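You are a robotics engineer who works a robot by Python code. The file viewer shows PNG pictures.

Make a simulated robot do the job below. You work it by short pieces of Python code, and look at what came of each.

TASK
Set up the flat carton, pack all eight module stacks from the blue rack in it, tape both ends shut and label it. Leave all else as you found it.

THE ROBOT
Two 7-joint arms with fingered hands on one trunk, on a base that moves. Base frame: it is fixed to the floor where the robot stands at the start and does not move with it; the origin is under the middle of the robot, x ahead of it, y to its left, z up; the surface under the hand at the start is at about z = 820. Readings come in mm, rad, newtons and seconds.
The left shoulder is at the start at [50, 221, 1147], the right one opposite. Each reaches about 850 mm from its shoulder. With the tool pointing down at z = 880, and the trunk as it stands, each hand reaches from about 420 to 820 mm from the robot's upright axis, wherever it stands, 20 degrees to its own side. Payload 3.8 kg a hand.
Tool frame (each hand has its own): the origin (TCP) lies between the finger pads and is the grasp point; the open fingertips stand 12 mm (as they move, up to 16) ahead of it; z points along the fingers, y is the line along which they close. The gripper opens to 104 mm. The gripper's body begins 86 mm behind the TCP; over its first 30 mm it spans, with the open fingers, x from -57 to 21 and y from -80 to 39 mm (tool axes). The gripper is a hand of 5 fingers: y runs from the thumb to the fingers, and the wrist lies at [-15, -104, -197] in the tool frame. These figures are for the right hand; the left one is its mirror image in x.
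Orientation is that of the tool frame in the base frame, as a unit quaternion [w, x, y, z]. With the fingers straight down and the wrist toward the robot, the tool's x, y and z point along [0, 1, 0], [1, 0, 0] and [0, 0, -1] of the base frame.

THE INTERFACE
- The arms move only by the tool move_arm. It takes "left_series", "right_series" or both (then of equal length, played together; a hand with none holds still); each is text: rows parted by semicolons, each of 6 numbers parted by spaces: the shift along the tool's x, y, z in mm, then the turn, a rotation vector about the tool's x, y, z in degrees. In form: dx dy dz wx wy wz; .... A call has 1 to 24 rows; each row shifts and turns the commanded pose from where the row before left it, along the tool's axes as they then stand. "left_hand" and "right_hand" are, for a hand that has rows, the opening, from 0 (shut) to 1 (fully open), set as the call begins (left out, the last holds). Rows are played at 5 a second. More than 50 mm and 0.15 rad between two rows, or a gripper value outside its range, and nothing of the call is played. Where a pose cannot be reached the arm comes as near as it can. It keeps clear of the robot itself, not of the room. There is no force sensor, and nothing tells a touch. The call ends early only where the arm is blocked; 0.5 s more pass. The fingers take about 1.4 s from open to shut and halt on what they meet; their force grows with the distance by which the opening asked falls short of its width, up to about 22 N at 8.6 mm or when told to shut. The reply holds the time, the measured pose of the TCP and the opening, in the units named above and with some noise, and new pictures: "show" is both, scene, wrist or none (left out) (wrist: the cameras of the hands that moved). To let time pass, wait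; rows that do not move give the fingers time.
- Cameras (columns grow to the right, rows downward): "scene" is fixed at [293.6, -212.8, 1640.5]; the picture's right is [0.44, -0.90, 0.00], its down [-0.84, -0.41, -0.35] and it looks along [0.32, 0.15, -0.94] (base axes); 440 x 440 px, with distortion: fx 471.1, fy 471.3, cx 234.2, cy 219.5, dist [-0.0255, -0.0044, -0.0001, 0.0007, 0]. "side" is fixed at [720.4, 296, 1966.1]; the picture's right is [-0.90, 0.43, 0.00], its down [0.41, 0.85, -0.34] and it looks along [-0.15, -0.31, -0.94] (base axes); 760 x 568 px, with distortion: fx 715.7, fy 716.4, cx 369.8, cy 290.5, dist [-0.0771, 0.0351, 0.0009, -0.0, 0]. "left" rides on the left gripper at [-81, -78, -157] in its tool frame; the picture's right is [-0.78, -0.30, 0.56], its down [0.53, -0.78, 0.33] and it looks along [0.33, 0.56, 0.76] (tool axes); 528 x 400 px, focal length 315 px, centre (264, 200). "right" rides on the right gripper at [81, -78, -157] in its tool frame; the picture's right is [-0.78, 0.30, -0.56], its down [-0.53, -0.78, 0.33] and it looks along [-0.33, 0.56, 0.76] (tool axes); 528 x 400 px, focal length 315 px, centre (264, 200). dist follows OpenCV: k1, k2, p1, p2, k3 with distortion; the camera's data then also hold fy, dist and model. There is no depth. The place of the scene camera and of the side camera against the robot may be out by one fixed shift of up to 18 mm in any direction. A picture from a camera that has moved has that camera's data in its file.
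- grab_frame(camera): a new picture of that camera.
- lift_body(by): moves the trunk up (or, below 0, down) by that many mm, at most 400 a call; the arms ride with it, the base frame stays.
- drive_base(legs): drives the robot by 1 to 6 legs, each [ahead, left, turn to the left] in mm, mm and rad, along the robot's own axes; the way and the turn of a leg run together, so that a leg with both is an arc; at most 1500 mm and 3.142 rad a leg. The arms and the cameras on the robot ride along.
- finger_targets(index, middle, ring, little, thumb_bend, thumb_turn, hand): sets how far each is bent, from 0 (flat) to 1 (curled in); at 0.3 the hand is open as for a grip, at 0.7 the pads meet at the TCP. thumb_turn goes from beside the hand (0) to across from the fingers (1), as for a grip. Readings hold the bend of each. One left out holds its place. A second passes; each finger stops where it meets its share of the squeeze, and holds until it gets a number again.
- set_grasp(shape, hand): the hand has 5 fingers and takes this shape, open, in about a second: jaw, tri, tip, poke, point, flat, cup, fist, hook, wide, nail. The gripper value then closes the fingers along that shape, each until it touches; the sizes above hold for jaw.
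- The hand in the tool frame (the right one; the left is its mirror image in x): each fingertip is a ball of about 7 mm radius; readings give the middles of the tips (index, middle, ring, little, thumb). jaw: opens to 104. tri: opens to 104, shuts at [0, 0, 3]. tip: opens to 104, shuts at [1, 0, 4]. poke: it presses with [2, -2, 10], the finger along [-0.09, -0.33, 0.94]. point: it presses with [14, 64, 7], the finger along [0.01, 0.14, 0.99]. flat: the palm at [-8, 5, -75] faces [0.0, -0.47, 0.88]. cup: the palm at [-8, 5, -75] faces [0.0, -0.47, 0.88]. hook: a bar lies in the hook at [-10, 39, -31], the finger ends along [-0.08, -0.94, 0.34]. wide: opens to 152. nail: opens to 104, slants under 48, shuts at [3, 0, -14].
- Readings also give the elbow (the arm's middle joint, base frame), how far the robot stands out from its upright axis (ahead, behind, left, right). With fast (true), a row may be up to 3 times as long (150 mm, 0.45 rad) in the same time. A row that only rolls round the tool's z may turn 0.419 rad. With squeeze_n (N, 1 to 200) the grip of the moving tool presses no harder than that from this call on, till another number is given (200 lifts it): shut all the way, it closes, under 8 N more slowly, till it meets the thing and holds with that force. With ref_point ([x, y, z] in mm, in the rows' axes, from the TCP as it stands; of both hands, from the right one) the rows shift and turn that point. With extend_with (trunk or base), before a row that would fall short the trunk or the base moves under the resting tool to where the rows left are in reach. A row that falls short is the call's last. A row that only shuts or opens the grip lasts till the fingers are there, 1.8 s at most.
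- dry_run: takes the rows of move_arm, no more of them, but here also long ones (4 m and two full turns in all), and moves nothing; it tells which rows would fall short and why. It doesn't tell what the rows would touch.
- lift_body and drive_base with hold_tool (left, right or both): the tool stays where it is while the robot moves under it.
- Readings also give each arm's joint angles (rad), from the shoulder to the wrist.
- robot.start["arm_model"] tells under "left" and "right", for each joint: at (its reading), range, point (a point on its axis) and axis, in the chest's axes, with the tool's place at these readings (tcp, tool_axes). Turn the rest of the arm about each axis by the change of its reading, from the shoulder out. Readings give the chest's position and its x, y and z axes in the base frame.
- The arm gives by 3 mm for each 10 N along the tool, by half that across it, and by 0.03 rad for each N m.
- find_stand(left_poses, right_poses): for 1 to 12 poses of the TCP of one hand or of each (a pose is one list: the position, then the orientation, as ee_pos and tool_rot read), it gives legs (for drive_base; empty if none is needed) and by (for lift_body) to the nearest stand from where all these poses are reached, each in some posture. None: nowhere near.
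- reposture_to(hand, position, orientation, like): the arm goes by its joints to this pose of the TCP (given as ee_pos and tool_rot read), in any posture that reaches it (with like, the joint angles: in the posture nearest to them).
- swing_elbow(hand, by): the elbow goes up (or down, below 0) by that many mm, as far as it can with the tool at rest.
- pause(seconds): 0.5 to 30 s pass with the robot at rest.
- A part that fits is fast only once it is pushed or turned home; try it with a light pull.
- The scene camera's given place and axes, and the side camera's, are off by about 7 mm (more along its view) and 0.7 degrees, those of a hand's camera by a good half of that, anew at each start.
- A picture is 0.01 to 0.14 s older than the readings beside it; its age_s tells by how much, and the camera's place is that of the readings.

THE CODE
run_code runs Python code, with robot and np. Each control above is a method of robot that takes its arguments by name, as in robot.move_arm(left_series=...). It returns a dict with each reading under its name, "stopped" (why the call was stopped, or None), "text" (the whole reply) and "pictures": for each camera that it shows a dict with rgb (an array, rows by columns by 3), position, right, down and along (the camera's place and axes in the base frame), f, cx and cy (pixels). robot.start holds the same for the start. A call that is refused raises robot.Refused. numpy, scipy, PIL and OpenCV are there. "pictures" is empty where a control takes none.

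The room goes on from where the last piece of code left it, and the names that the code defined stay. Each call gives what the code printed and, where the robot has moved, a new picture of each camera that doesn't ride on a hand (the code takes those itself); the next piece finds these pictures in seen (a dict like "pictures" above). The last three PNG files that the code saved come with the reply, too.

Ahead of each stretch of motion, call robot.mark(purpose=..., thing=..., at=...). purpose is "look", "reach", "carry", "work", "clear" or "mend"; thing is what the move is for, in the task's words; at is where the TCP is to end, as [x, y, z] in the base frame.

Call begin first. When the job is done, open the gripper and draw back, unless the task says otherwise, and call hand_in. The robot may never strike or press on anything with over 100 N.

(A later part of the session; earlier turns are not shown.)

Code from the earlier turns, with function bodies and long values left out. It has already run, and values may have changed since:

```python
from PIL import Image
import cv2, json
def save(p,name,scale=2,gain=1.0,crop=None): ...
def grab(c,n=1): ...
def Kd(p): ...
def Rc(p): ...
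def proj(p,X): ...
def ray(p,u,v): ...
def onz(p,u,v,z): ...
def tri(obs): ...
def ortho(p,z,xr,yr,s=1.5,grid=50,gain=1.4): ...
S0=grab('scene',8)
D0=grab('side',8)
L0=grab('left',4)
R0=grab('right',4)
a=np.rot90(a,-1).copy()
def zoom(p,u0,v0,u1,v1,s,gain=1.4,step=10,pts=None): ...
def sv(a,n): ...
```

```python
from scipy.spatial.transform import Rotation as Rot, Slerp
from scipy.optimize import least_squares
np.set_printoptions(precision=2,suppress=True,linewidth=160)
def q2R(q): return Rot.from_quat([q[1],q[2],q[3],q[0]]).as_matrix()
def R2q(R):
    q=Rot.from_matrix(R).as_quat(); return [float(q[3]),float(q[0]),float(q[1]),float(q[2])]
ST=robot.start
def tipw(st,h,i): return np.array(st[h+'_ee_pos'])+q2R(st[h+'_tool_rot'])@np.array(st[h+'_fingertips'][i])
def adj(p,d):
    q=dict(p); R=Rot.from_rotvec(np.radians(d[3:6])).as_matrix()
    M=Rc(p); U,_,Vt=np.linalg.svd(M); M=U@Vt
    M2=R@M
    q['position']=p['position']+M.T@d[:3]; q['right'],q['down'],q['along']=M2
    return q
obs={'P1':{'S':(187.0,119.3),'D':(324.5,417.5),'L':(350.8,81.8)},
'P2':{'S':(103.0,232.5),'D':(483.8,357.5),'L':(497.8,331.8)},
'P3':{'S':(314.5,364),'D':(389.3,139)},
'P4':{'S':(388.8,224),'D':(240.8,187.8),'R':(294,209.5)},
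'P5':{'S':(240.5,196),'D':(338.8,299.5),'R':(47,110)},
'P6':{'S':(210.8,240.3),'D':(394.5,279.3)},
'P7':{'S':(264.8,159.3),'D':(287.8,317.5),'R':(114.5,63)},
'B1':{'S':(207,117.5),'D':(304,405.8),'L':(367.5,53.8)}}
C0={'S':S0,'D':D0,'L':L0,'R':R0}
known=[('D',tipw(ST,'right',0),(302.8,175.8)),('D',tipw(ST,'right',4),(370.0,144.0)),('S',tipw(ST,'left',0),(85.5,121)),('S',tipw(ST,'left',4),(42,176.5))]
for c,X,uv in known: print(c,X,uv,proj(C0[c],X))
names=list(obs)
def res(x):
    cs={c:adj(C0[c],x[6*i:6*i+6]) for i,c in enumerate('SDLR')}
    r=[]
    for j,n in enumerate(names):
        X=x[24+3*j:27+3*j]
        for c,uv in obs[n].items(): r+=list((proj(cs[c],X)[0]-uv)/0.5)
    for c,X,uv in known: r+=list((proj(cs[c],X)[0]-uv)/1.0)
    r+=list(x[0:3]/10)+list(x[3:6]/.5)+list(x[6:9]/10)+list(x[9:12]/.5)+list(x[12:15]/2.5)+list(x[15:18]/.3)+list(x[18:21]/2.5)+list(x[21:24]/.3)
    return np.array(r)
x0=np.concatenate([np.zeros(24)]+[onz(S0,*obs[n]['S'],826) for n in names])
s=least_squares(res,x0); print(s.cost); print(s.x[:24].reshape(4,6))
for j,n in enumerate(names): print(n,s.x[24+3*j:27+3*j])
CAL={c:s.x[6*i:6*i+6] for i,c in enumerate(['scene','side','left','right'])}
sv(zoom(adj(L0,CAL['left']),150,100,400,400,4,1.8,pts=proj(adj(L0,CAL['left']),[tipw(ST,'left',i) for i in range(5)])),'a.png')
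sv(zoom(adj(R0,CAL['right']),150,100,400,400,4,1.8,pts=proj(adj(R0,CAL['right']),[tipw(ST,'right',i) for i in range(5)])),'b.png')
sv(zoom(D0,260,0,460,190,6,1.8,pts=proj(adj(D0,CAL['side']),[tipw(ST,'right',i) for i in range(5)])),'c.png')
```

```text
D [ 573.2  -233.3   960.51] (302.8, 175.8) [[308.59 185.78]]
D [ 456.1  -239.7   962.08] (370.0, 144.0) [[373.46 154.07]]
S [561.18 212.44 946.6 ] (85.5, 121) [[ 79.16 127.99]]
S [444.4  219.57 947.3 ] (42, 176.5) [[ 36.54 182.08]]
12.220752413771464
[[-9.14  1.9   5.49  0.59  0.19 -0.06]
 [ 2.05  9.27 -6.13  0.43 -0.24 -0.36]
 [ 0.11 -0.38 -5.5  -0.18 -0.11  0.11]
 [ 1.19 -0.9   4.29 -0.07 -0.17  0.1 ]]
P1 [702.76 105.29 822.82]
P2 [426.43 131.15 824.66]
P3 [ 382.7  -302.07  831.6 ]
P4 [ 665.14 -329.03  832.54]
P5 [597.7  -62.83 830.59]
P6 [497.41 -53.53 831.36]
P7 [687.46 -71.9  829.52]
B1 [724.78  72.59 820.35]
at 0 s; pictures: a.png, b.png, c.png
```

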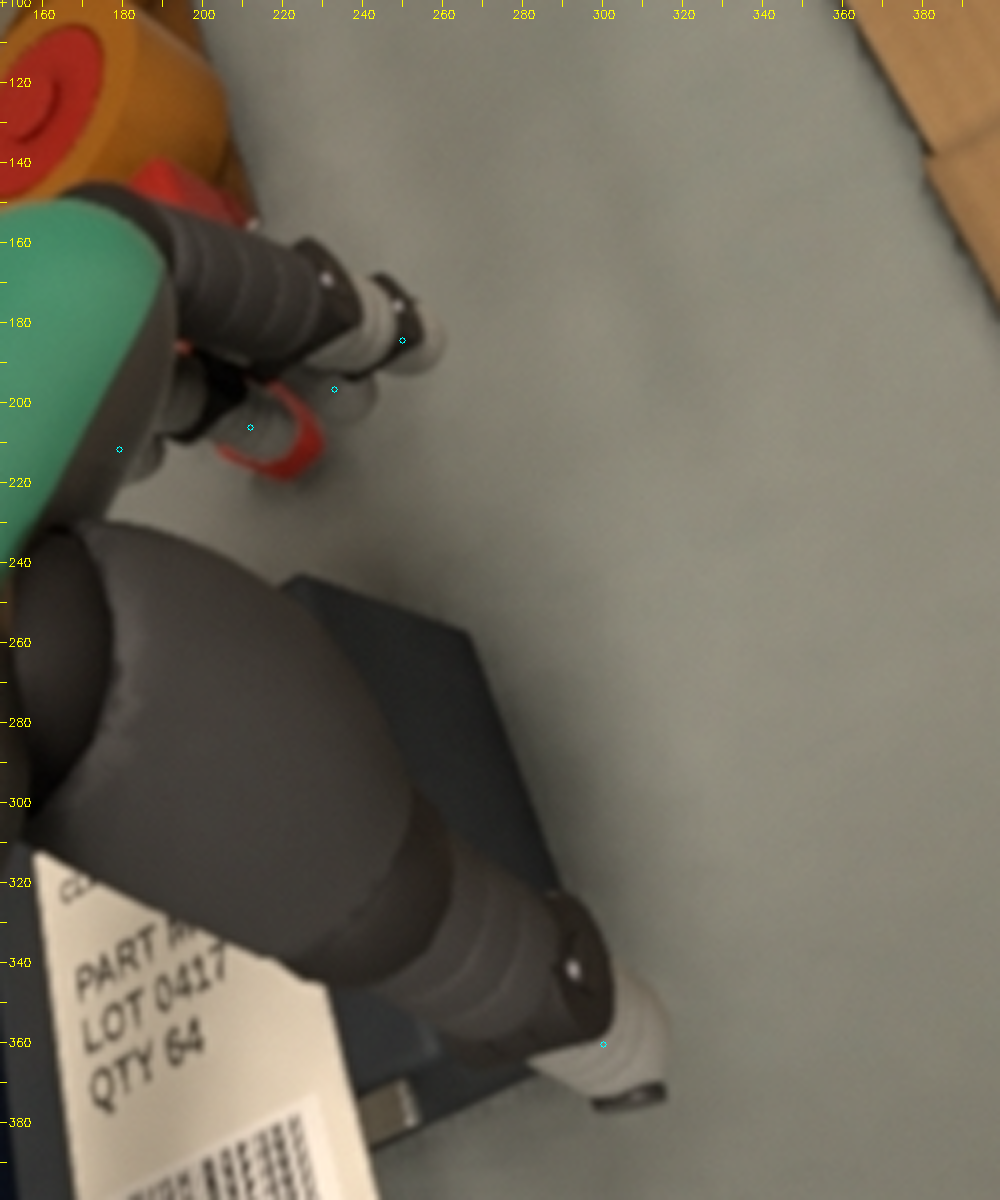

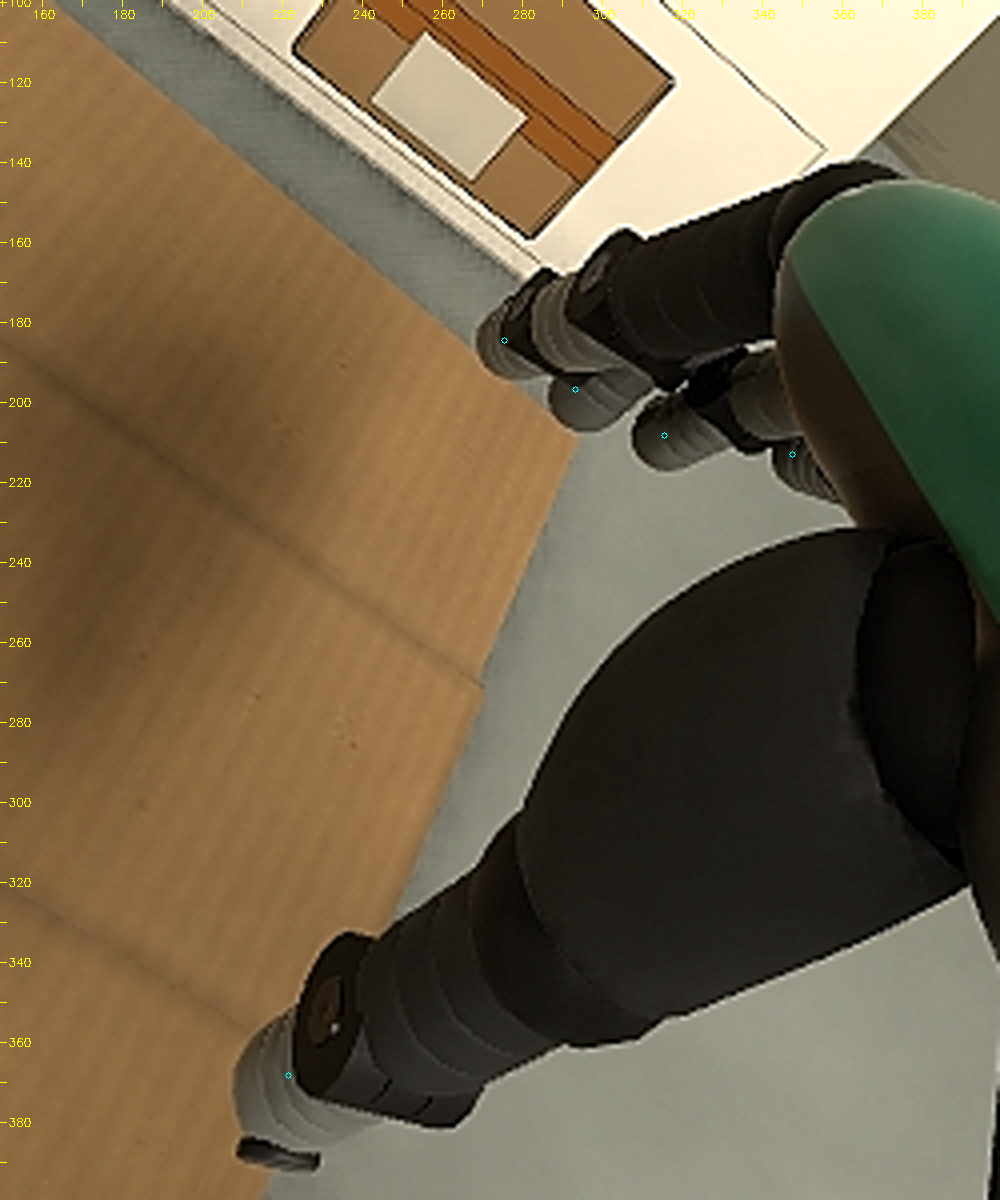

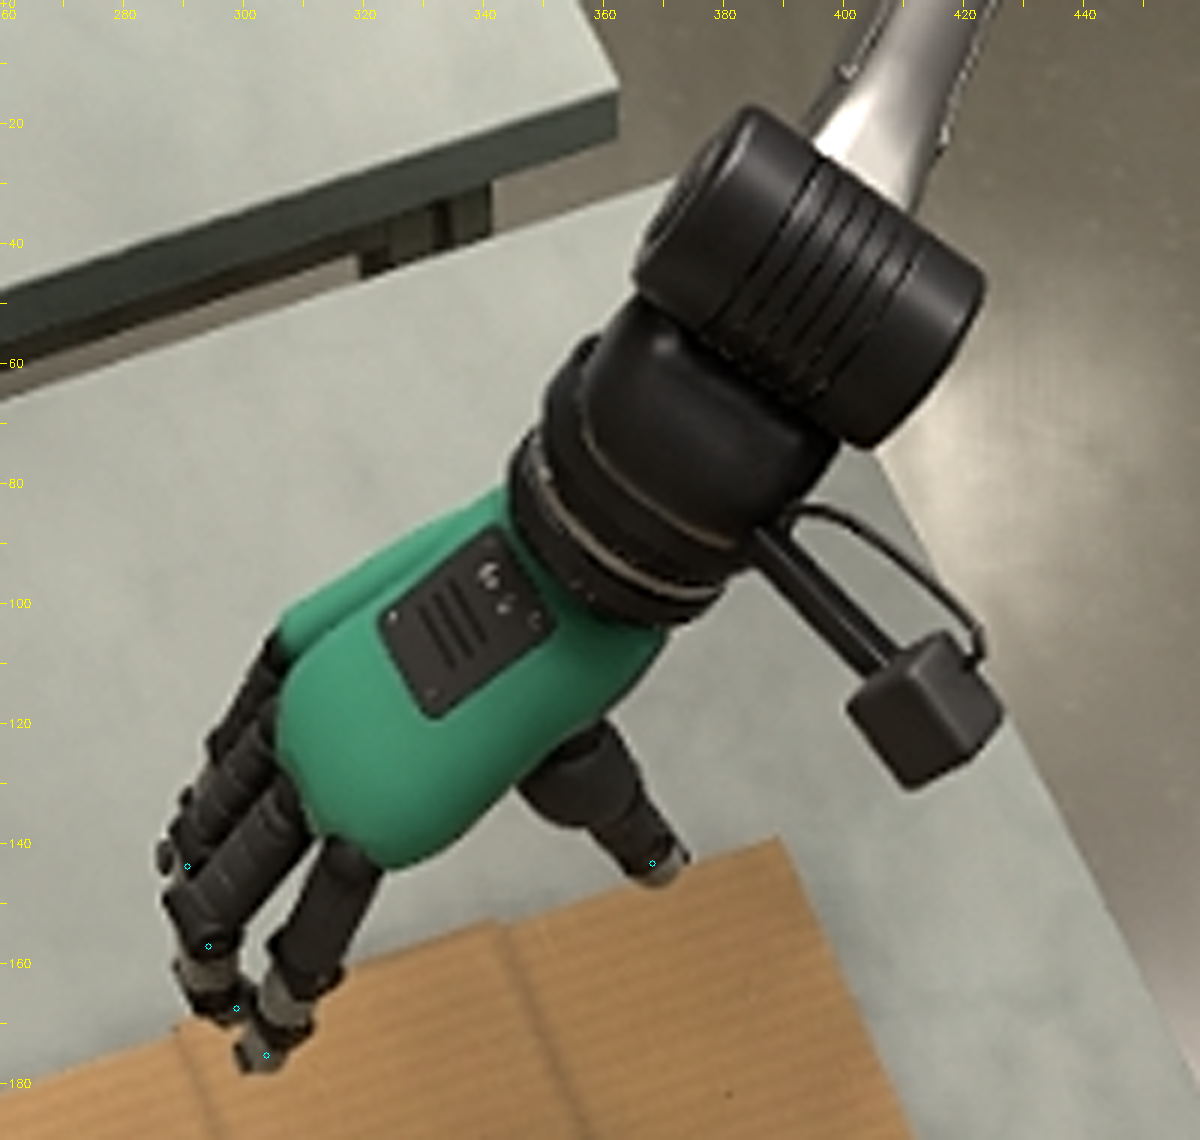

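```python
known=[('D',tipw(ST,'right',0),(303.3,174.8)),('D',tipw(ST,'right',4),(369.0,143.0)),('S',tipw(ST,'left',0),(85.5,121)),('S',tipw(ST,'left',4),(42,176.0)),
('L',tipw(ST,'left',0),(251.5,184.5)),('L',tipw(ST,'left',1),(234,196.5)),('L',tipw(ST,'left',2),(214,206.5)),('L',tipw(ST,'left',4),(302,359)),
('R',tipw(ST,'right',0),(277,185.5)),('R',tipw(ST,'right',1),(295.5,198.5)),('R',tipw(ST,'right',2),(316.5,208.5)),('R',tipw(ST,'right',4),(222,371))]
def res2(x):
    r=list(res(x[:-1]))
    for j,n in enumerate(names):
        r.append((x[26+3*j]-(x[-1] if n[0]=='B' else x[-1]+7))/0.7)
    r.append((x[-1]-820)/3)
    return np.array(r)
s=least_squares(res2,np.append(s.x[:24+3*len(names)],820)); print(s.cost,s.x[-1]); print(s.x[:24].reshape(4,6))
PT={n:s.x[24+3*j:27+3*j] for j,n in enumerate(names)}
for n in names: print(n,PT[n])
CAL={c:s.x[6*i:6*i+6] for i,c in enumerate(['scene','side','left','right'])}
def G(c,n=3): return adj(grab(c,n),CAL[c])
S1,D1,L1,R1=[adj(C0[k],CAL[c]) for k,c in zip('SDLR',['scene','side','left','right'])]
def totool(st,h,X): return q2R(st[h+'_tool_rot']).T@(X-np.array(st[h+'_ee_pos']))
for nm,a,b in [('pip',(311,159),(305,178)),('dip',(307.5,169.5),(284,180)),('mcp',(321,136),(360,163))]:
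    X,e=tri([(D1,*a),(R1,*b)]); print(nm,totool(ST,'right',X),e)
for nm,a,b in [('tdip',(365,137),(245,358)),('tpip',(355,128),(300,325))]:
    X,e=tri([(D1,*a),(R1,*b)]); print(nm,totool(ST,'right',X),e)
# table edges, board
for nm,p,uv in [('edge',D1,(365,33)),('edge',D1,(65,133)),('edge',D1,(483,228)),('edge',D1,(650,568)),('edge',S1,(0,239)),('edge',S1,(325,438)),('wall',S1,(185,0)),('B2',S1,(407.3,208.5)),('Bback',D1,(193,455))]:
    print(nm,onz(p,*uv,820))
print(tri([(D1,174,418),(S1,250,-70)]))
AM=ST['arm_model']
def fk(h,q,st=None):
    st=st or ST; m=AM[h]; R=np.eye(3); t=np.zeros(3); pts=[];axs=[]
    for i in range(7):
        a=np.array(m['axis'][i]);a=a/np.linalg.norm(a);p=np.array(m['point'][i])
        pts.append(R@p+t); axs.append(R@a)
        Ri=Rot.from_rotvec(a*(q[i]-m['at'][i])).as_matrix()
        t=t+R@(p-Ri@p); R=R@Ri
    C=np.array(st['chest axes']).T; c=np.array(st['chest position'])
    return c+C@(R@np.array(m['tcp'])+t), C@R@np.array(m['tool_axes']).T, np.array(pts)@C.T+c, np.array(axs)@C.T
for h in ['left','right']:
    p,R,pts,_=fk(h,ST[h+'_joint angles']); print(p,R,pts[3],ST[h+'_elbow'])
print(robot.dry_run(right_series='0 0 10 0 0 0'))
```

```text
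21.808717850564257 821.1793583349063
[[-4.66  4.97  5.25  0.38  0.53 -0.07]
 [ 4.9   6.02 -2.94  0.63 -0.11 -0.17]
 [-0.62 -0.31 -6.74 -0.17 -0.03  0.21]
 [ 1.2  -1.91  5.79  0.06  0.07  0.2 ]]
P1 [701.   106.25 827.14]
P2 [426.28 131.34 827.83]
P3 [ 383.31 -302.33  828.15]
P4 [ 666.54 -328.98  828.57]
P5 [598.05 -61.98 828.58]
P6 [497.54 -53.21 828.46]
P7 [687.41 -71.1  828.15]
B1 [724.49  73.46 821.63]
pip [  8.1   42.68 -35.36] [1.0349234578979476, 1.0349234578980007]
dip [  9.82  51.49 -13.07] [0.5334994491072591, 0.5334994491073146]
mcp [  9.91  22.62 -83.97] [4.338052763742439, 4.3380527637423825]
tdip [  0.61 -52.91 -19.32] [1.0879032281990608, 1.087903228199361]
tpip [ -3.54 -37.86 -48.45] [1.9726624274779858, 1.9726624274780202]
edge [ 316.97 -543.09  820.  ]
edge [ 919.64 -587.17  820.  ]
edge [312.87 -74.65 820.  ]
edge [353.87 531.4  820.  ]
edge [331.85 298.56 820.  ]
edge [ 287.5  -362.02  820.  ]
wall [976.24 259.26 820.  ]
B2 [ 714.76 -350.23  820.  ]
Bback [914.65  68.85 820.  ]
(array([ 875.95,   70.22, 1120.35]), [12.281942504633516, 12.281942504633765])
[504.93 220.04 949.76] [[ 0.  1. -0.]
 [ 1. -0.  0.]
 [ 0. -0. -1.]] [189.74 346.93 920.16] [189.6, 348.3, 918.9]
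[ 516.95 -239.04  964.95] [[ 0.  1.  0.]
 [ 1. -0. -0.]
 [-0.  0. -1.]] [ 184.1  -467.37 1058.9 ] [183.6, -466.4, 1060.8]
{'stopped': None, 'text': 'every row is in reach\nright fingertips at the last pose, as now bent (base frame): [[574.0, -233.0, 952.0], [575.0, -250.0, 951.0], [575.0, -267.0, 955.0], [573.0, -282.0, 974.0], [457.0, -239.0, 953.0]]', 'every row is in reach': '', 'right fingertips at the last pose, as now bent (base frame)': [[574.0, -233.0, 952.0], [575.0, -250.0, 951.0], [575.0, -267.0, 955.0], [573.0, -282.0, 974.0], [457.0, -239.0, 953.0]], 'pictures': {}}
at 0 s; pictures: scene, side
```

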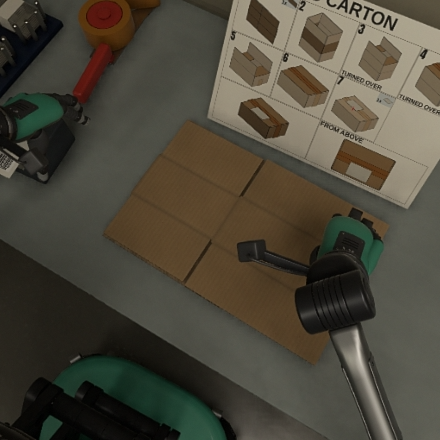

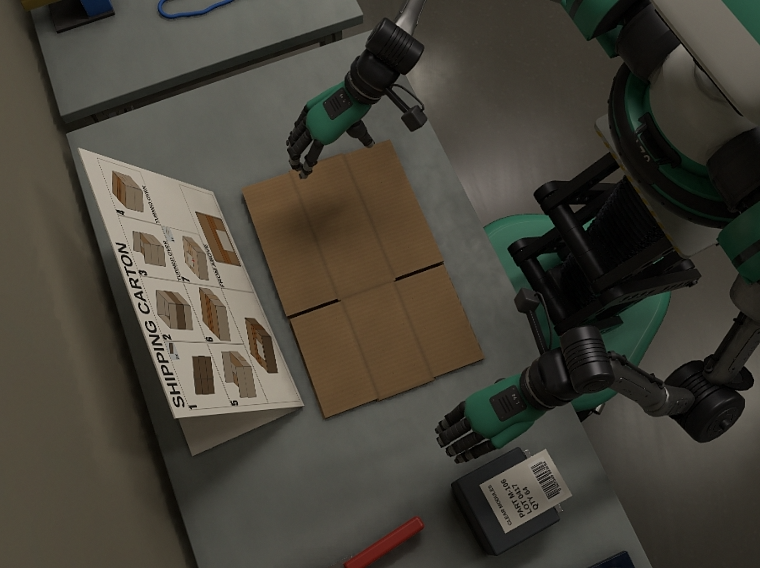

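```python
print('disp top far-right',tri([(D1,453.8,480.8),(S1,61.9,117.8)]))
print('disp bottom',onz(S1,74.4,138.4,821),onz(S1,45.2,183,821))
print('label corner',tri([(D1,545.3,448.3),(S1,9.2,177.4)]))
print('handle end',tri([(D1,419.5,520.5),(S1,77,94)]))
print('roll hub',tri([(L1,157.5,126),(S1,103.5,13)]))
print('rack corner',onz(S1,62.8,25.5,821),onz(D1,626.5,551,835))
lib='''
def Rx(a): return Rot.from_euler('x',a,degrees=True).as_matrix()
def Ry(a): return Rot.from_euler('y',a,degrees=True).as_matrix()
def Rz(a): return Rot.from_euler('z',a,degrees=True).as_matrix()
RD=np.array([[0,1,0],[1,0,0],[0,0,-1.]])
A=lambda *a: np.array(a,float)
nrm=lambda v: np.array(v,float)/np.linalg.norm(v)
def ang(Ra,Rb): return float(np.linalg.norm(Rot.from_matrix(Ra.T@Rb).as_rotvec()))
def pose(h,st=None):
    st=st or CUR; return np.array(st[h+'_ee_pos'],float),q2R(st[h+'_tool_rot'])
def sync(*hs):
    for h in hs or ('left','right'): CMD[h]=pose(h)
def upd(r):
    global CUR
    if 'left_ee_pos' in r: CUR=r
    LOG.append({k:v for k,v in r.items() if k!='pictures'})
    return r
def dense(start,wps,n=40):
    """smooth curve through waypoints; returns u (waypoint index), positions, rotations"""
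    from scipy.interpolate import PchipInterpolator
    from scipy.spatial.transform import RotationSpline
    W=[start]+list(wps); t=np.arange(len(W))
    P=PchipInterpolator(t,np.array([w[0] for w in W]),axis=0) if len(W)>2 else (lambda u: np.array([W[0][0]+(W[1][0]-W[0][0])*x for x in np.atleast_1d(u)]))
    S=Slerp(t,Rot.from_matrix(np.array([w[1] for w in W])))
    return P,S
def plan(L=None,R=None,v=38,w=7.5,ease=True,start=None):
    """L,R: lists of waypoints of equal count. v: mm per row, w: deg per row (scalars or one per leg)"""
    start=start or CMD
    hs={h:x for h,x in (('left',L),('right',R)) if x}
    n=len(next(iter(hs.values()))); assert all(len(x)==n for x in hs.values())
    cv={h:dense(start[h],x) for h,x in hs.items()}
    u=np.linspace(0,n,n*60+1); leg=np.minimum(u[:-1].astype(int),n-1)
    vv=np.broadcast_to(np.array(v,float),(n,))[leg]; ww=np.radians(np.broadcast_to(np.array(w,float),(n,))[leg])
    c=np.full(len(u)-1,1e-6)
    for h,(P,S) in cv.items():
        p=P(u); r=S(u)
        c=np.maximum(c,np.maximum(np.linalg.norm(np.diff(p,axis=0),axis=1)/vv,(r[:-1].inv()*r[1:]).magnitude()/ww))
    s=np.concatenate([[0],np.cumsum(c)]); T=s[-1]
    if ease and T>2.5:
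        N=int(np.ceil(T+0.9)); st=np.ones(N); st[0]=.6; st[-1]=.5
    else:
        N=max(1,int(np.ceil(T-1e-3))); st=np.ones(N)
    ss=np.cumsum(st)/st.sum()*T; uu=np.clip(np.interp(ss,s,u),0,n); uu[-1]=n
    return {h:list(zip(P(uu),S(uu).as_matrix())) for h,(P,S) in cv.items()}
def rows(start,seq):
    out=[];p,R=start
    for p2,R2 in seq:
        d=R.T@(p2-p); w=np.degrees(Rot.from_matrix(R.T@R2).as_rotvec())
        out.append(' '.join('%.3f'%x for x in list(d)+list(w))); p,R=p2,R2
    return '; '.join(out)
def dry(pl):
    N=len(next(iter(pl.values()))); k=int(np.ceil(N/24)); idx=sorted(set(list(range(k-1,N,k))[:23]+[N-1]))
    t=robot.dry_run(**{h+'_series':rows(CMD[h],[s[i] for i in idx]) for h,s in pl.items()})['text']
    return '\\n'.join(l for l in t.split('\\n') if 'fingertips at' not in l)
def play(pl,lh=None,rh=None,quiet=False,**kw):
    N=len(next(iter(pl.values()))); k=int(np.ceil(N/24)); cuts=np.linspace(0,N,k+1).round().astype(int)
    for a,b in zip(cuts[:-1],cuts[1:]):
        args={h+'_series':rows(CMD[h],s[a:b]) for h,s in pl.items()}
        if a==0:
            if lh is not None: args['left_hand']=lh
            if rh is not None: args['right_hand']=rh
        r=upd(robot.move_arm(**args,**kw))
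        for h,s in pl.items(): CMD[h]=s[b-1]
        extra=[l for l in r['text'].split('\\n') if not any(l.startswith(x) for x in ('time_s','left_','right_','trunk tr','robot x','stands','chest'))]
        if extra: print('NOTE',extra)
        if r['stopped']:
            print('STOPPED',r['stopped']); rep(*pl); return r
    if not quiet: rep(*pl)
    return r
def rep(*hs):
    for h in hs or ('left','right'):
        p,R=pose(h); print(h,'t=%.1f'%CUR['time_s'],'pos',p,'err',p-CMD[h][0],'rot err',np.degrees(Rot.from_matrix(R@CMD[h][1].T).as_rotvec()),'w',CUR[h+'_width'],'bend',CUR[h+'_bend'],'q',np.array(CUR[h+'_joint angles']))
def go(L=None,R=None,v=38,w=7.5,ease=True,**kw): return play(plan(L,R,v,w,ease),**kw)
def hold(hs,n=1,**kw): return play({h:[CMD[h]]*n for h in hs},**kw)
def tips(h): return np.array([tipw(CUR,h,i) for i in range(5)])
def mark(purpose,thing,at): robot.mark(purpose=purpose,thing=thing,at=[float(x) for x in at])
def ik(h,p,R,q0,st=None,it=40):
    st=st or CUR
    q=np.array(q0,float); rg=np.array(AM[h]['range']); lo,hi=rg[:,0]+.04,rg[:,1]-.04
    for i in range(it):
        P,Rr,pts,ax=fk(h,q,st)
        e=np.concatenate([(p-P)/300,Rot.from_matrix(R@Rr.T).as_rotvec()])
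        if np.linalg.norm(e)<1e-3: break
        J=np.concatenate([np.cross(ax,P-pts).T/300,ax.T])
        mid=(lo+hi)/2; x=(q-mid)/((hi-lo)/2); wt=1/(1+30*x**10)
        e2=e*min(1,0.4/np.linalg.norm(e))
        dq=wt*(J.T@np.linalg.solve(J*wt@J.T+1e-3*np.eye(6),e2))
        q=np.clip(q+dq,lo,hi)
    return q,float(np.linalg.norm(e[:3])*300+np.linalg.norm(e[3:])*100)
JAW=np.array([[6,59,3],[-11,59,4],[-28,60,0],[-43,57,-19],[0,-60,2.]])
SHUT=np.array([[6,7,4],[-11,7,4],[-27,8,0],[-42,10,-12],[0,-8,3.]])
MCP=np.array([[11,24,-84],[-11,25,-85],[-30,22,-87],[-48,16,-92.]])
def mir(h,X):
    X=np.array(X,float).copy()
    if h=='left': X[...,0]*=-1
    return X
def spheres(h,tp=None):
    """hand as spheres in the tool frame; tp: tips in that hand's tool frame"""
    tp=mir(h,np.array(CUR[h+'_fingertips']) if tp is None else tp); S=[];N=[]
    for i in range(4):
        for t in np.linspace(0,1,7): S.append([*(MCP[i]*(1-t)+tp[i]*t),11-4*t]);N.append('tip' if t>.8 else 'finger')
    for t in np.linspace(0,1,7): S.append([*(A(0,-28,-90)*(1-t)+tp[4]*t),20-12*t**.7]);N.append('ttip' if t>.8 else 'thumb')
    for x in (4,-17,-38):
        for t in np.linspace(0,1,5): S.append([x,*(A(16,-88)*(1-t)+A(-45,-130)*t),19+4*t]);N.append('palm')
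    S+=[[-15,-71,-153,38],[-15,-88,-175,38],[-15,-104,-197,52],[81,-80,-162,22],[50,-78,-160,10]];N+=['flange','flange','wrist','cam','cam']
    S=np.array(S); S[:,:3]=mir(h,S[:,:3]); return S,N
def wsph(h,p,R,tp=None,q=None):
    S,N=spheres(h,tp); W=S.copy(); W[:,:3]=S[:,:3]@R.T+p
    if q is not None:
        pts=fk(h,q,CUR)[2]
        W=np.vstack([W]+[[*(pts[5]*(1-t)+pts[3]*t),28+22*t*t] for t in np.linspace(.15,1,8)]); N=N+['forearm']*8
    return W,N
def bdist(W,box):
    c,R,hs=box; d=np.abs((W[:,:3]-c)@R)-hs
    return np.linalg.norm(np.maximum(d,0),axis=1)+np.minimum(d.max(1),0)-W[:,3]
def check(pl,tp={},env=None,show=True,q0=None):
    env=env or ENV; out={};Ws={}
    for h,seq in pl.items():
        q=np.array((q0 or {}).get(h,CUR[h+'_joint angles'])); worst={};me=0;Ws[h]=[];qs=[]
        for k,(p,R) in enumerate(seq):
            q,e=ik(h,p,R,q); me=max(me,e); W,N=wsph(h,p,R,tp.get(h),q); Ws[h].append(W); qs.append(q)
            for n,b in env.items():
                d=bdist(W,b); i=d.argmin()
                if d[i]<worst.get(n,(1e9,))[0]: worst[n]=(round(float(d[i])),N[i],k)
        out[h]=qs
        if show: print(h,len(seq),'rows, ik err %.1f'%me,'q',q,{n:x for n,x in worst.items() if x[0]<45})
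    if show:
        for h in ('left','right'):
            if h not in Ws: Ws[h]=[wsph(h,*CMD[h],tp.get(h),np.array(CUR[h+'_joint angles']))[0]]*len(next(iter(pl.values())))
        d=[(np.linalg.norm(a[:,None,:3]-b[None,:,:3],axis=2)-a[:,None,3]-b[None,:,3]).min() for a,b in zip(Ws['left'],Ws['right'])]
        print('hand-hand %.0f at row %d'%(min(d),np.argmin(d)))
    return out
'''
open('lib.py','w').write(lib); exec(lib)
CUR=ST;CMD={};LOG=[];sync()
```

```text
disp top far-right (array([570.78, 285.81, 895.93]), [1.8176472491693398, 1.8176472491693043])
disp bottom [568.94 288.43 821.  ] [462.57 286.02 821.  ]
label corner (array([427.94, 303.52, 896.12]), [0.3446577052767735, 0.34465770527679523])
handle end (array([640.18, 312.61, 862.75]), [0.01929321533595108, 0.01929321533592298])
roll hub (array([827.19, 363.32, 873.94]), [1.2632765961258938, 1.2632765961259913])
rack corner [796.55 467.98 821.  ] [377.76 491.53 835.  ]
at 0 s; pictures: none, as the robot has not moved
```

```python
TZ=821.
def box(x0,x1,y0,y1,z0,z1): return (A((x0+x1)/2,(y0+y1)/2,(z0+z1)/2),np.eye(3),A((x1-x0)/2,(y1-y0)/2,(z1-z0)/2))
Rb=Rz(-1.3)@Ry(-(90-18))
ENV={'table':(A(650,200,TZ-20),Rz(-3.9),A(323,790,20)),'disp':box(428,572,285,402,821,898),
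'board':(A(720,-138,821)+Rb@A(160,0,0),Rb,A(160,214,3)),'gun':box(640,930,295,420,821,885),'rack':box(375,800,468,700,821,925)}
print(ENV['board'][0]+Rb@A(160,212,0), proj(D1,ENV['board'][0]+Rb@A(160,212,0)),proj(D1,ENV['board'][0]+Rb@A(160,-212,0)),'seen (174,418),(79,148)')
mark('reach','flat carton',(575,235,810))
r=upd(robot.set_grasp(shape='flat',hand='left')); print(r['left_fingertips'],r['left_bend'])
FLAT=mir('left',r['left_fingertips'])
```

```text
[ 823.67   71.7  1125.34] [[204.83 394.76]] [[100.18 117.05]] seen (174,418),(79,148)
[[-10.9, 94.3, -20.7], [10.4, 104.9, -17.9], [31.7, 95.0, -21.2], [52.6, 73.0, -32.6], [-49.7, 50.9, -44.2]] [0.01, 0.01, 0.02, 0.04, 0.34, 0.18]
at 1 s; pictures: scene, side
```

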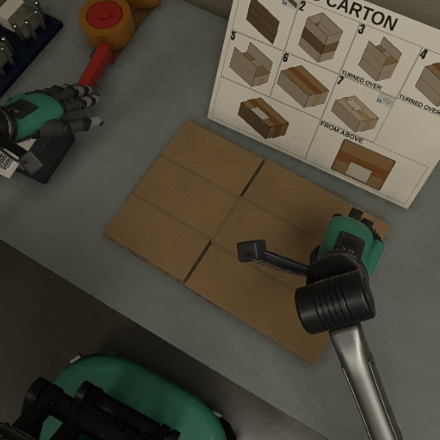

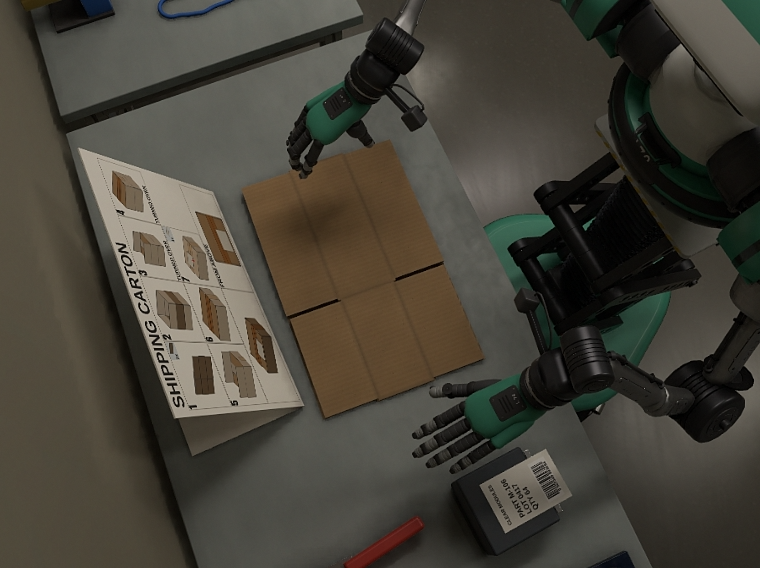

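```python
Rb=Rz(-1.3)@Ry(-63); ENV['board']=(A(720,-138,821)+Rb@A(168,0,0),Rb,A(168,214,3))
print(proj(D1,ENV['board'][0]+Rb@A(168,212,0)),proj(D1,ENV['board'][0]+Rb@A(168,-212,0)))
yaw=-5.35; Rk=Rz(yaw); ef=Rk@A(1,0,0); el=Rk@A(0,1,0); ez=A(0,0,1)
EL=A(563.9,121.8,TZ)
def at(R,pt,X): return (np.array(X,float)-R@np.array(pt,float),R)
RL=Rz(yaw-90+26.5)@RD@Ry(-3)
ptL=mir('left',(FLAT[0]+FLAT[1])/2)
def Rr(al): return Rk@Rx(al)@Rz(-90)@RD
ptR=(JAW[0]+JAW[1])/2
Lh=at(RL,ptL,EL+el*20+ez*18); Rh=at(Rr(45),ptR,EL-el*(441+20)+ez*18+ef*8)
print(Lh[0],Rh[0],(mir('left',FLAT)@RL.T+Lh[0]),JAW@Rh[1].T+Rh[0])
Lm=at(Rz(-45)@RD,ptL,EL+el*30+ez*85); Rm=at(Rk@Rx(30)@Rz(-60)@RD,ptR,EL-el*(441+20)+ez*80+ef*15)
pl=plan([Lm,Lh],[Rm,Rh]); o=check(pl); print(dry(pl))
def edgeR(th): return EL-el*(261+180*np.cos(np.radians(th)))+ez*(4+180*np.sin(np.radians(th)))
seq=[at(Rr(np.interp(th,[0,50,90,130],[45,45,30,30])),ptR,edgeR(th)-el*7-ez*np.interp(th,[0,90],[-3,30])) for th in (0,20,40,60,90,120)]
pl2={'right':pl['right']+seq}; o=check(pl2); print(np.array(o['right'][-7:])); print(dry(pl2))
```

```text
[[163.77 413.92]] [[ 64.63 133.35]]
[529.12 234.33 819.71] [ 535.03 -299.1   883.19] [[554.   142.84 840.96]
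 [577.53 140.58 837.04]
 [593.95 157.55 839.23]
 [606.04 185.81 849.52]
 [503.35 169.78 866.45]] [[ 537.31 -339.08  839.35]
 [ 520.45 -336.79  838.65]
 [ 503.2  -338.73  840.77]
 [ 487.21 -348.59  856.32]
 [ 539.12 -255.45  924.21]]
left 15 rows, ik err 0.0 q [ 0.61  0.39 -0.04  1.49  1.02 -1.7  -1.01] {'table': (9, 'tip', 14), 'disp': (6, 'thumb', 14)}
right 15 rows, ik err 0.3 q [ 0.91  0.91 -0.58  1.54 -1.92  1.77 -1.12] {'table': (11, 'tip', 14)}
hand-hand 263 at row 0
every row is in reach
right 21 rows, ik err 0.3 q [ 1.63  0.25 -1.26  1.28 -1.8   1.93 -0.5 ] {'table': (0, 'tip', 15)}
hand-hand 109 at row 20
[[ 0.91  0.91 -0.58  1.54 -1.92  1.77 -1.12]
 [ 0.86  0.9  -0.56  1.59 -1.94  1.76 -1.09]
 [ 1.03  0.94 -0.66  1.62 -1.84  1.82 -1.01]
 [ 1.22  0.92 -0.79  1.63 -1.74  1.86 -0.9 ]
 [ 1.43  0.82 -0.98  1.62 -1.7   1.9  -0.76]
 [ 1.68  0.52 -1.29  1.47 -1.69  1.94 -0.56]
 [ 1.63  0.25 -1.26  1.28 -1.8   1.93 -0.5 ]]
every row is in reach
at 1 s; pictures: scene, side
```

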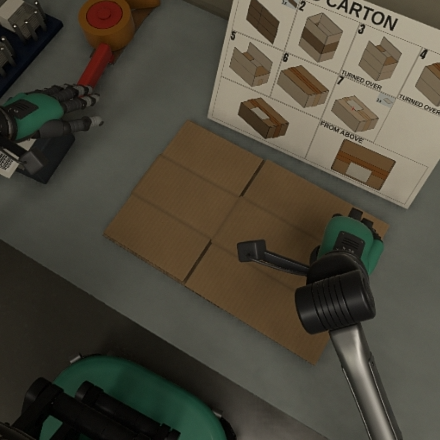

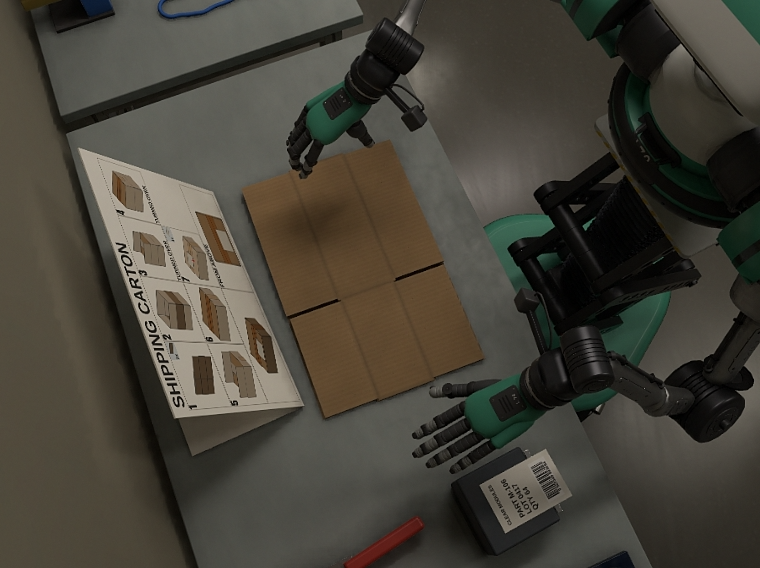

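```python
Rb=Rz(-1.3)@Ry(-64); ENV['board']=(A(720,-138,821)+Rb@A(162,0,0),Rb,A(162,214,3))
RL=Rz(yaw-90+27)@RD@Rx(10)@Ry(-5)
Lh=at(RL,ptL,EL+el*18+ez*16); Rh=at(Rr(45),ptR,EL-el*(441+18)+ez*16+ef*8)
print((mir('left',FLAT)@RL.T+Lh[0]))
pl=plan([Lm,Lh],[Rm,Rh]); o=check(pl)
def pics(*cs,n=2,s=2):
    global P
    P={c:G(c,n) for c in ('scene','side','left','right')}
    for c in cs: save(P[c],c+'.png',s,1.6)
    SNAP.append((CUR,P))
SNAP=[]
```

```text
[[554.05 140.33 840.21]
 [577.1  139.11 833.79]
 [593.59 155.88 836.92]
 [606.48 182.53 850.13]
 [505.98 162.23 874.13]]
left 15 rows, ik err 0.0 q [ 0.73  0.47 -0.23  1.48  1.01 -1.75 -0.86] {'table': (6, 'tip', 14), 'disp': (28, 'thumb', 14)}
right 15 rows, ik err 0.3 q [ 0.9   0.91 -0.58  1.54 -1.93  1.77 -1.12] {'table': (9, 'tip', 14)}
hand-hand 263 at row 0
at 1 s; pictures: none, as the robot has not moved
```

```python
RL=Rz(yaw-90+24)@RD@Rx(10)@Ry(7)
Lh=at(RL,ptL,EL+el*18+ez*16)
print((mir('left',FLAT)@RL.T+Lh[0]))
pl=plan([Lm,Lh],[Rm,Rh]); o=check(pl)
mark('reach','flat carton',Rh[0])
play(pl); pics('left','right')
```

```text
[[553.74 141.22 838.01]
 [577.42 138.23 835.99]
 [594.28 153.13 843.49]
 [606.46 177.57 860.96]
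 [501.9  165.42 863.86]]
left 15 rows, ik err 0.3 q [ 0.63  0.43 -0.16  1.62  0.88 -1.69 -1.  ] {'table': (8, 'tip', 14), 'disp': (31, 'thumb', 14)}
right 15 rows, ik err 0.3 q [ 0.9   0.91 -0.58  1.54 -1.93  1.77 -1.12] {'table': (9, 'tip', 14)}
hand-hand 263 at row 0
NOTE ["left joints allow a turn about the tool's z of: [2.443, -3.142]", "right joints allow a turn about the tool's z of: [1.222, -1.571]"]
left t=4.4 pos [537.2 237.6 836.2] err [1.59 0.96 0.74] rot err [-0.08 -0.03  0.12] w 0.0 bend [0.02, 0.0, 0.0, 0.0, 0.32, 0.0] q [ 0.67  0.58 -0.3   1.62  1.02 -1.58 -0.93]
right t=4.4 pos [ 535.7 -297.   882.3] err [0.48 0.11 1.11] rot err [ 0.32 -0.12  0.22] w 103.7 bend [0.3, 0.3, 0.3, 0.3, 0.3, 0.97] q [ 0.89  0.88 -0.53  1.54 -1.96  1.79 -1.13]
at 4 s; pictures: scene, side, left.png, right.png
```

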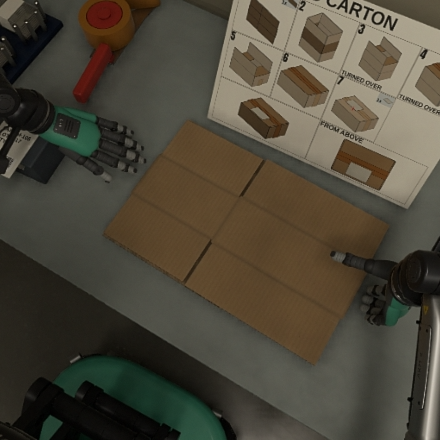

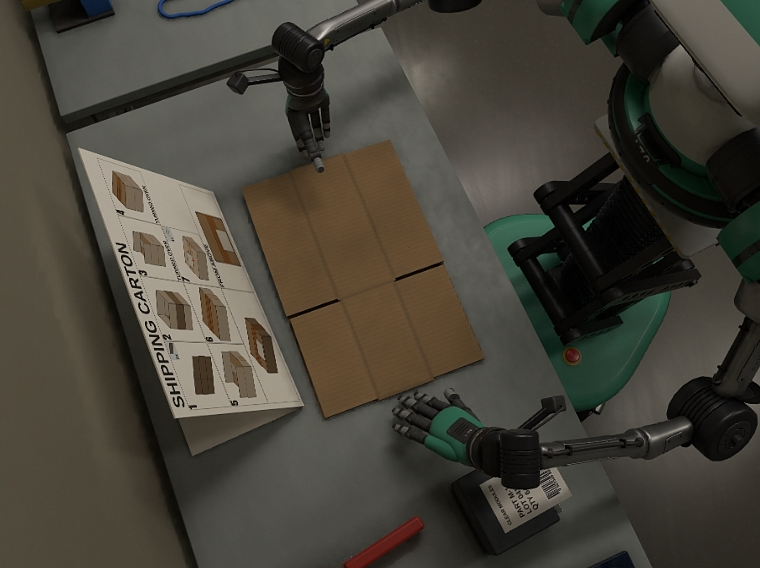

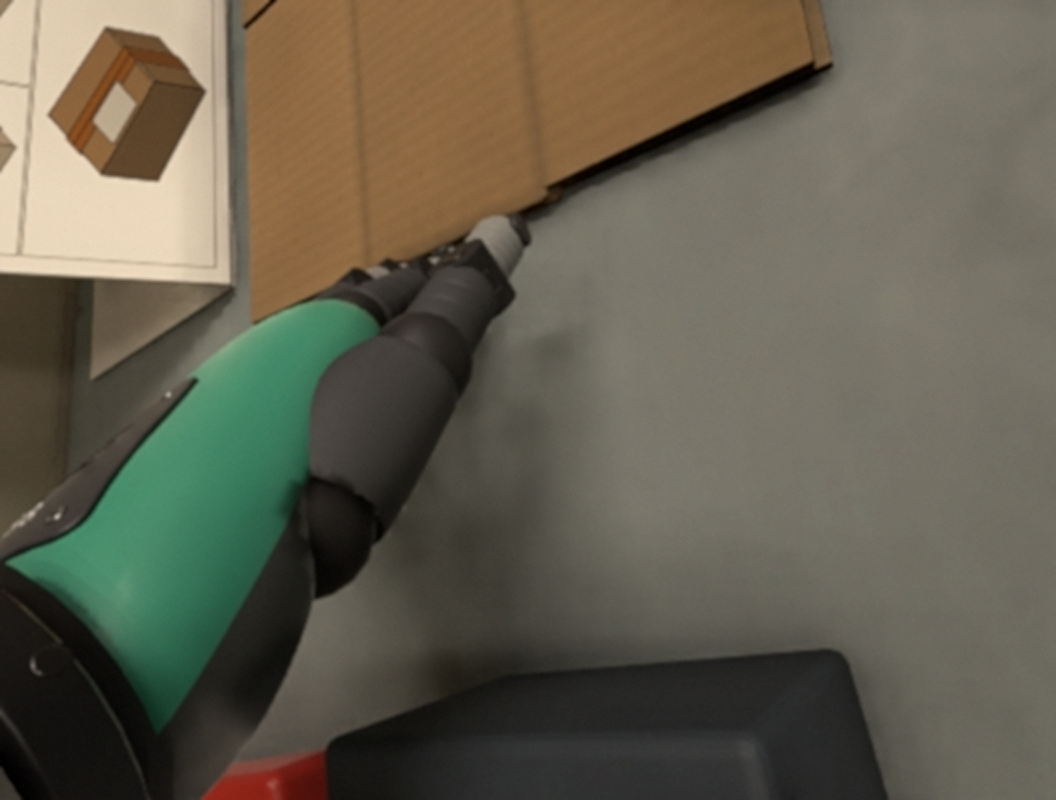

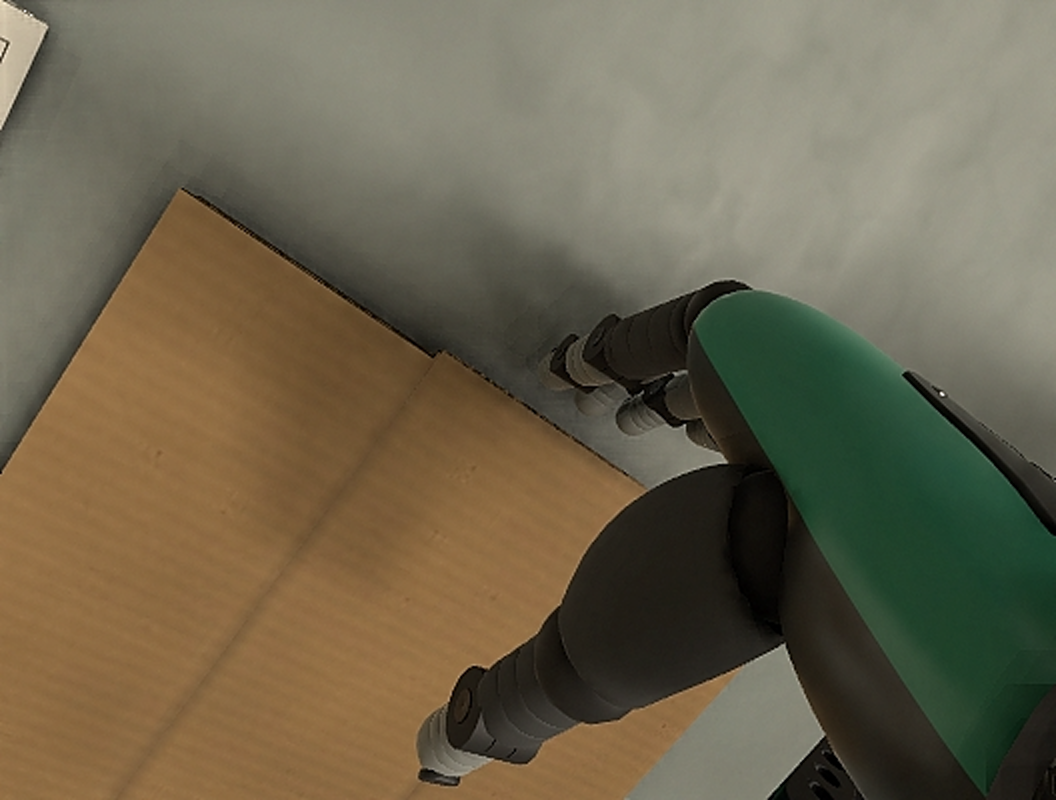

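```python
def G(c,n=2):
    r=grab(c,n); p=adj(r,CAL[c]); p['raw']={k:v for k,v in r.items() if k!='rgb'}; p['cam']=c; return p
pics()
cn={'S':'scene','D':'side','L':'left','R':'right'}
OB=[(cn[c],C0[c],n,uv) for n in obs for c,uv in obs[n].items()]
KN=[(cn[c],C0[c],X,uv) for c,X,uv in known]
OB+=[('right',P['right']['raw'],'P4',(90.2,94.2)),('left',P['left']['raw'],'P2',(405.7,31.7)),('left',P['left']['raw'],'P1',(125.7,161.2)),('left',P['left']['raw'],'B1',(116.7,142.7)),
('right',P['right']['raw'],'PR',(220,175.7)),('right',R0,'PR',(270.5,271)),('side',D0,'PR',(288.5,170.5)),('right',P['right']['raw'],'B2',(23.5,12.7)),('scene',S0,'B2',(407.3,208.5))]
PT['PR']=A(576,-322,828);PT['B2']=A(715,-350,821)
cams=['scene','side','left','right']
def BA(planes={}):
    nm=sorted(set(o[2] for o in OB))
    def f(x):
        r=[]
        for c,p,n,uv in OB:
            j=nm.index(n); i=cams.index(c); r+=list((proj(adj(p,x[6*i:6*i+6]),x[25+3*j:28+3*j])[0]-uv)/(0.5 if i<2 else 0.8))
        for c,p,X,uv in KN:
            i=cams.index(c); r+=list((proj(adj(p,x[6*i:6*i+6]),X)[0]-uv)/(1.0 if i<2 else 1.5))
        for j,n in enumerate(nm):
            if n in planes: r.append((x[27+3*j]-x[24]-planes[n])/0.7)
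        r+=list(x[0:3]/10)+list(x[3:6]/.5)+list(x[6:9]/10)+list(x[9:12]/.5)+list(x[12:15]/A(2.5,2.5,4))+list(x[15:18]/.3)+list(x[18:21]/A(2.5,2.5,4))+list(x[21:24]/.3)+[(x[24]-TZ0[0])/TZ0[1]]
        return np.array(r)
    s=least_squares(f,np.concatenate([CAL[c] for c in cams]+[[821]]+[PT[n] for n in nm]))
    print(s.cost,s.x[24]); print(s.x[:24].reshape(4,6))
    for j,n in enumerate(nm): PT[n]=s.x[25+3*j:28+3*j]
    for i,c in enumerate(cams): CAL[c]=s.x[6*i:6*i+6]
    return s
TZ0=(820,4)
PL={n:(7 if n[0]=='P' else 0.5) for n in PT}
s=BA(PL); print(PT)
print(tips('left'),tips('right'),CUR['left_fingertips'])
pics()
sv(zoom(P['left'],130,0,430,170,4,1.8,pts=proj(P['left'],tips('left'))),'a.png')
sv(zoom(P['right'],70,70,370,270,4,2,pts=proj(P['right'],tips('right'))),'b.png')
sv(zoom(P['side'],370,360,500,470,8,1.8,pts=proj(P['side'],tips('left'))),'c.png')
```

```text
24.766361339230485 823.7022242694884
[[-4.18  6.99  9.79  0.19  0.67 -0.05]
 [ 0.96  4.09  1.27  0.72 -0.35 -0.13]
 [-0.54 -1.41 -8.72 -0.05  0.17  0.21]
 [ 1.99 -2.41  4.83  0.04  0.4  -0.03]]
{'P1': array([699.73, 106.44, 829.72]), 'P2': array([426.11, 131.37, 829.69]), 'P3': array([ 383.84, -299.21,  830.78]), 'P4': array([ 664.59, -325.2 ,  831.05]), 'P5': array([597.17, -60.75, 831.11]), 'P6': array([497.18, -52.03, 831.  ]), 'P7': array([686.01, -69.69, 830.75]), 'B1': array([722.7 ,  74.09, 824.61]), 'PR': array([ 574.38, -320.28,  831.16]), 'B2': array([ 712.11, -345.4 ,  824.29])}
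[[555.43 143.63 838.67]
 [579.84 137.9  837.98]
 [597.38 152.39 847.57]
 [609.61 174.58 864.85]
 [514.29 163.66 866.42]] [[ 538.4  -335.9   838.95]
 [ 521.65 -334.6   837.58]
 [ 503.45 -336.03  840.86]
 [ 488.44 -346.34  855.26]
 [ 539.17 -254.31  923.21]] [[-10.6, 93.0, -20.2], [10.7, 106.2, -19.2], [32.8, 96.6, -24.6], [53.1, 76.8, -36.3], [-40.2, 56.5, -45.8]]
at 4 s; pictures: a.png, b.png, c.png
```

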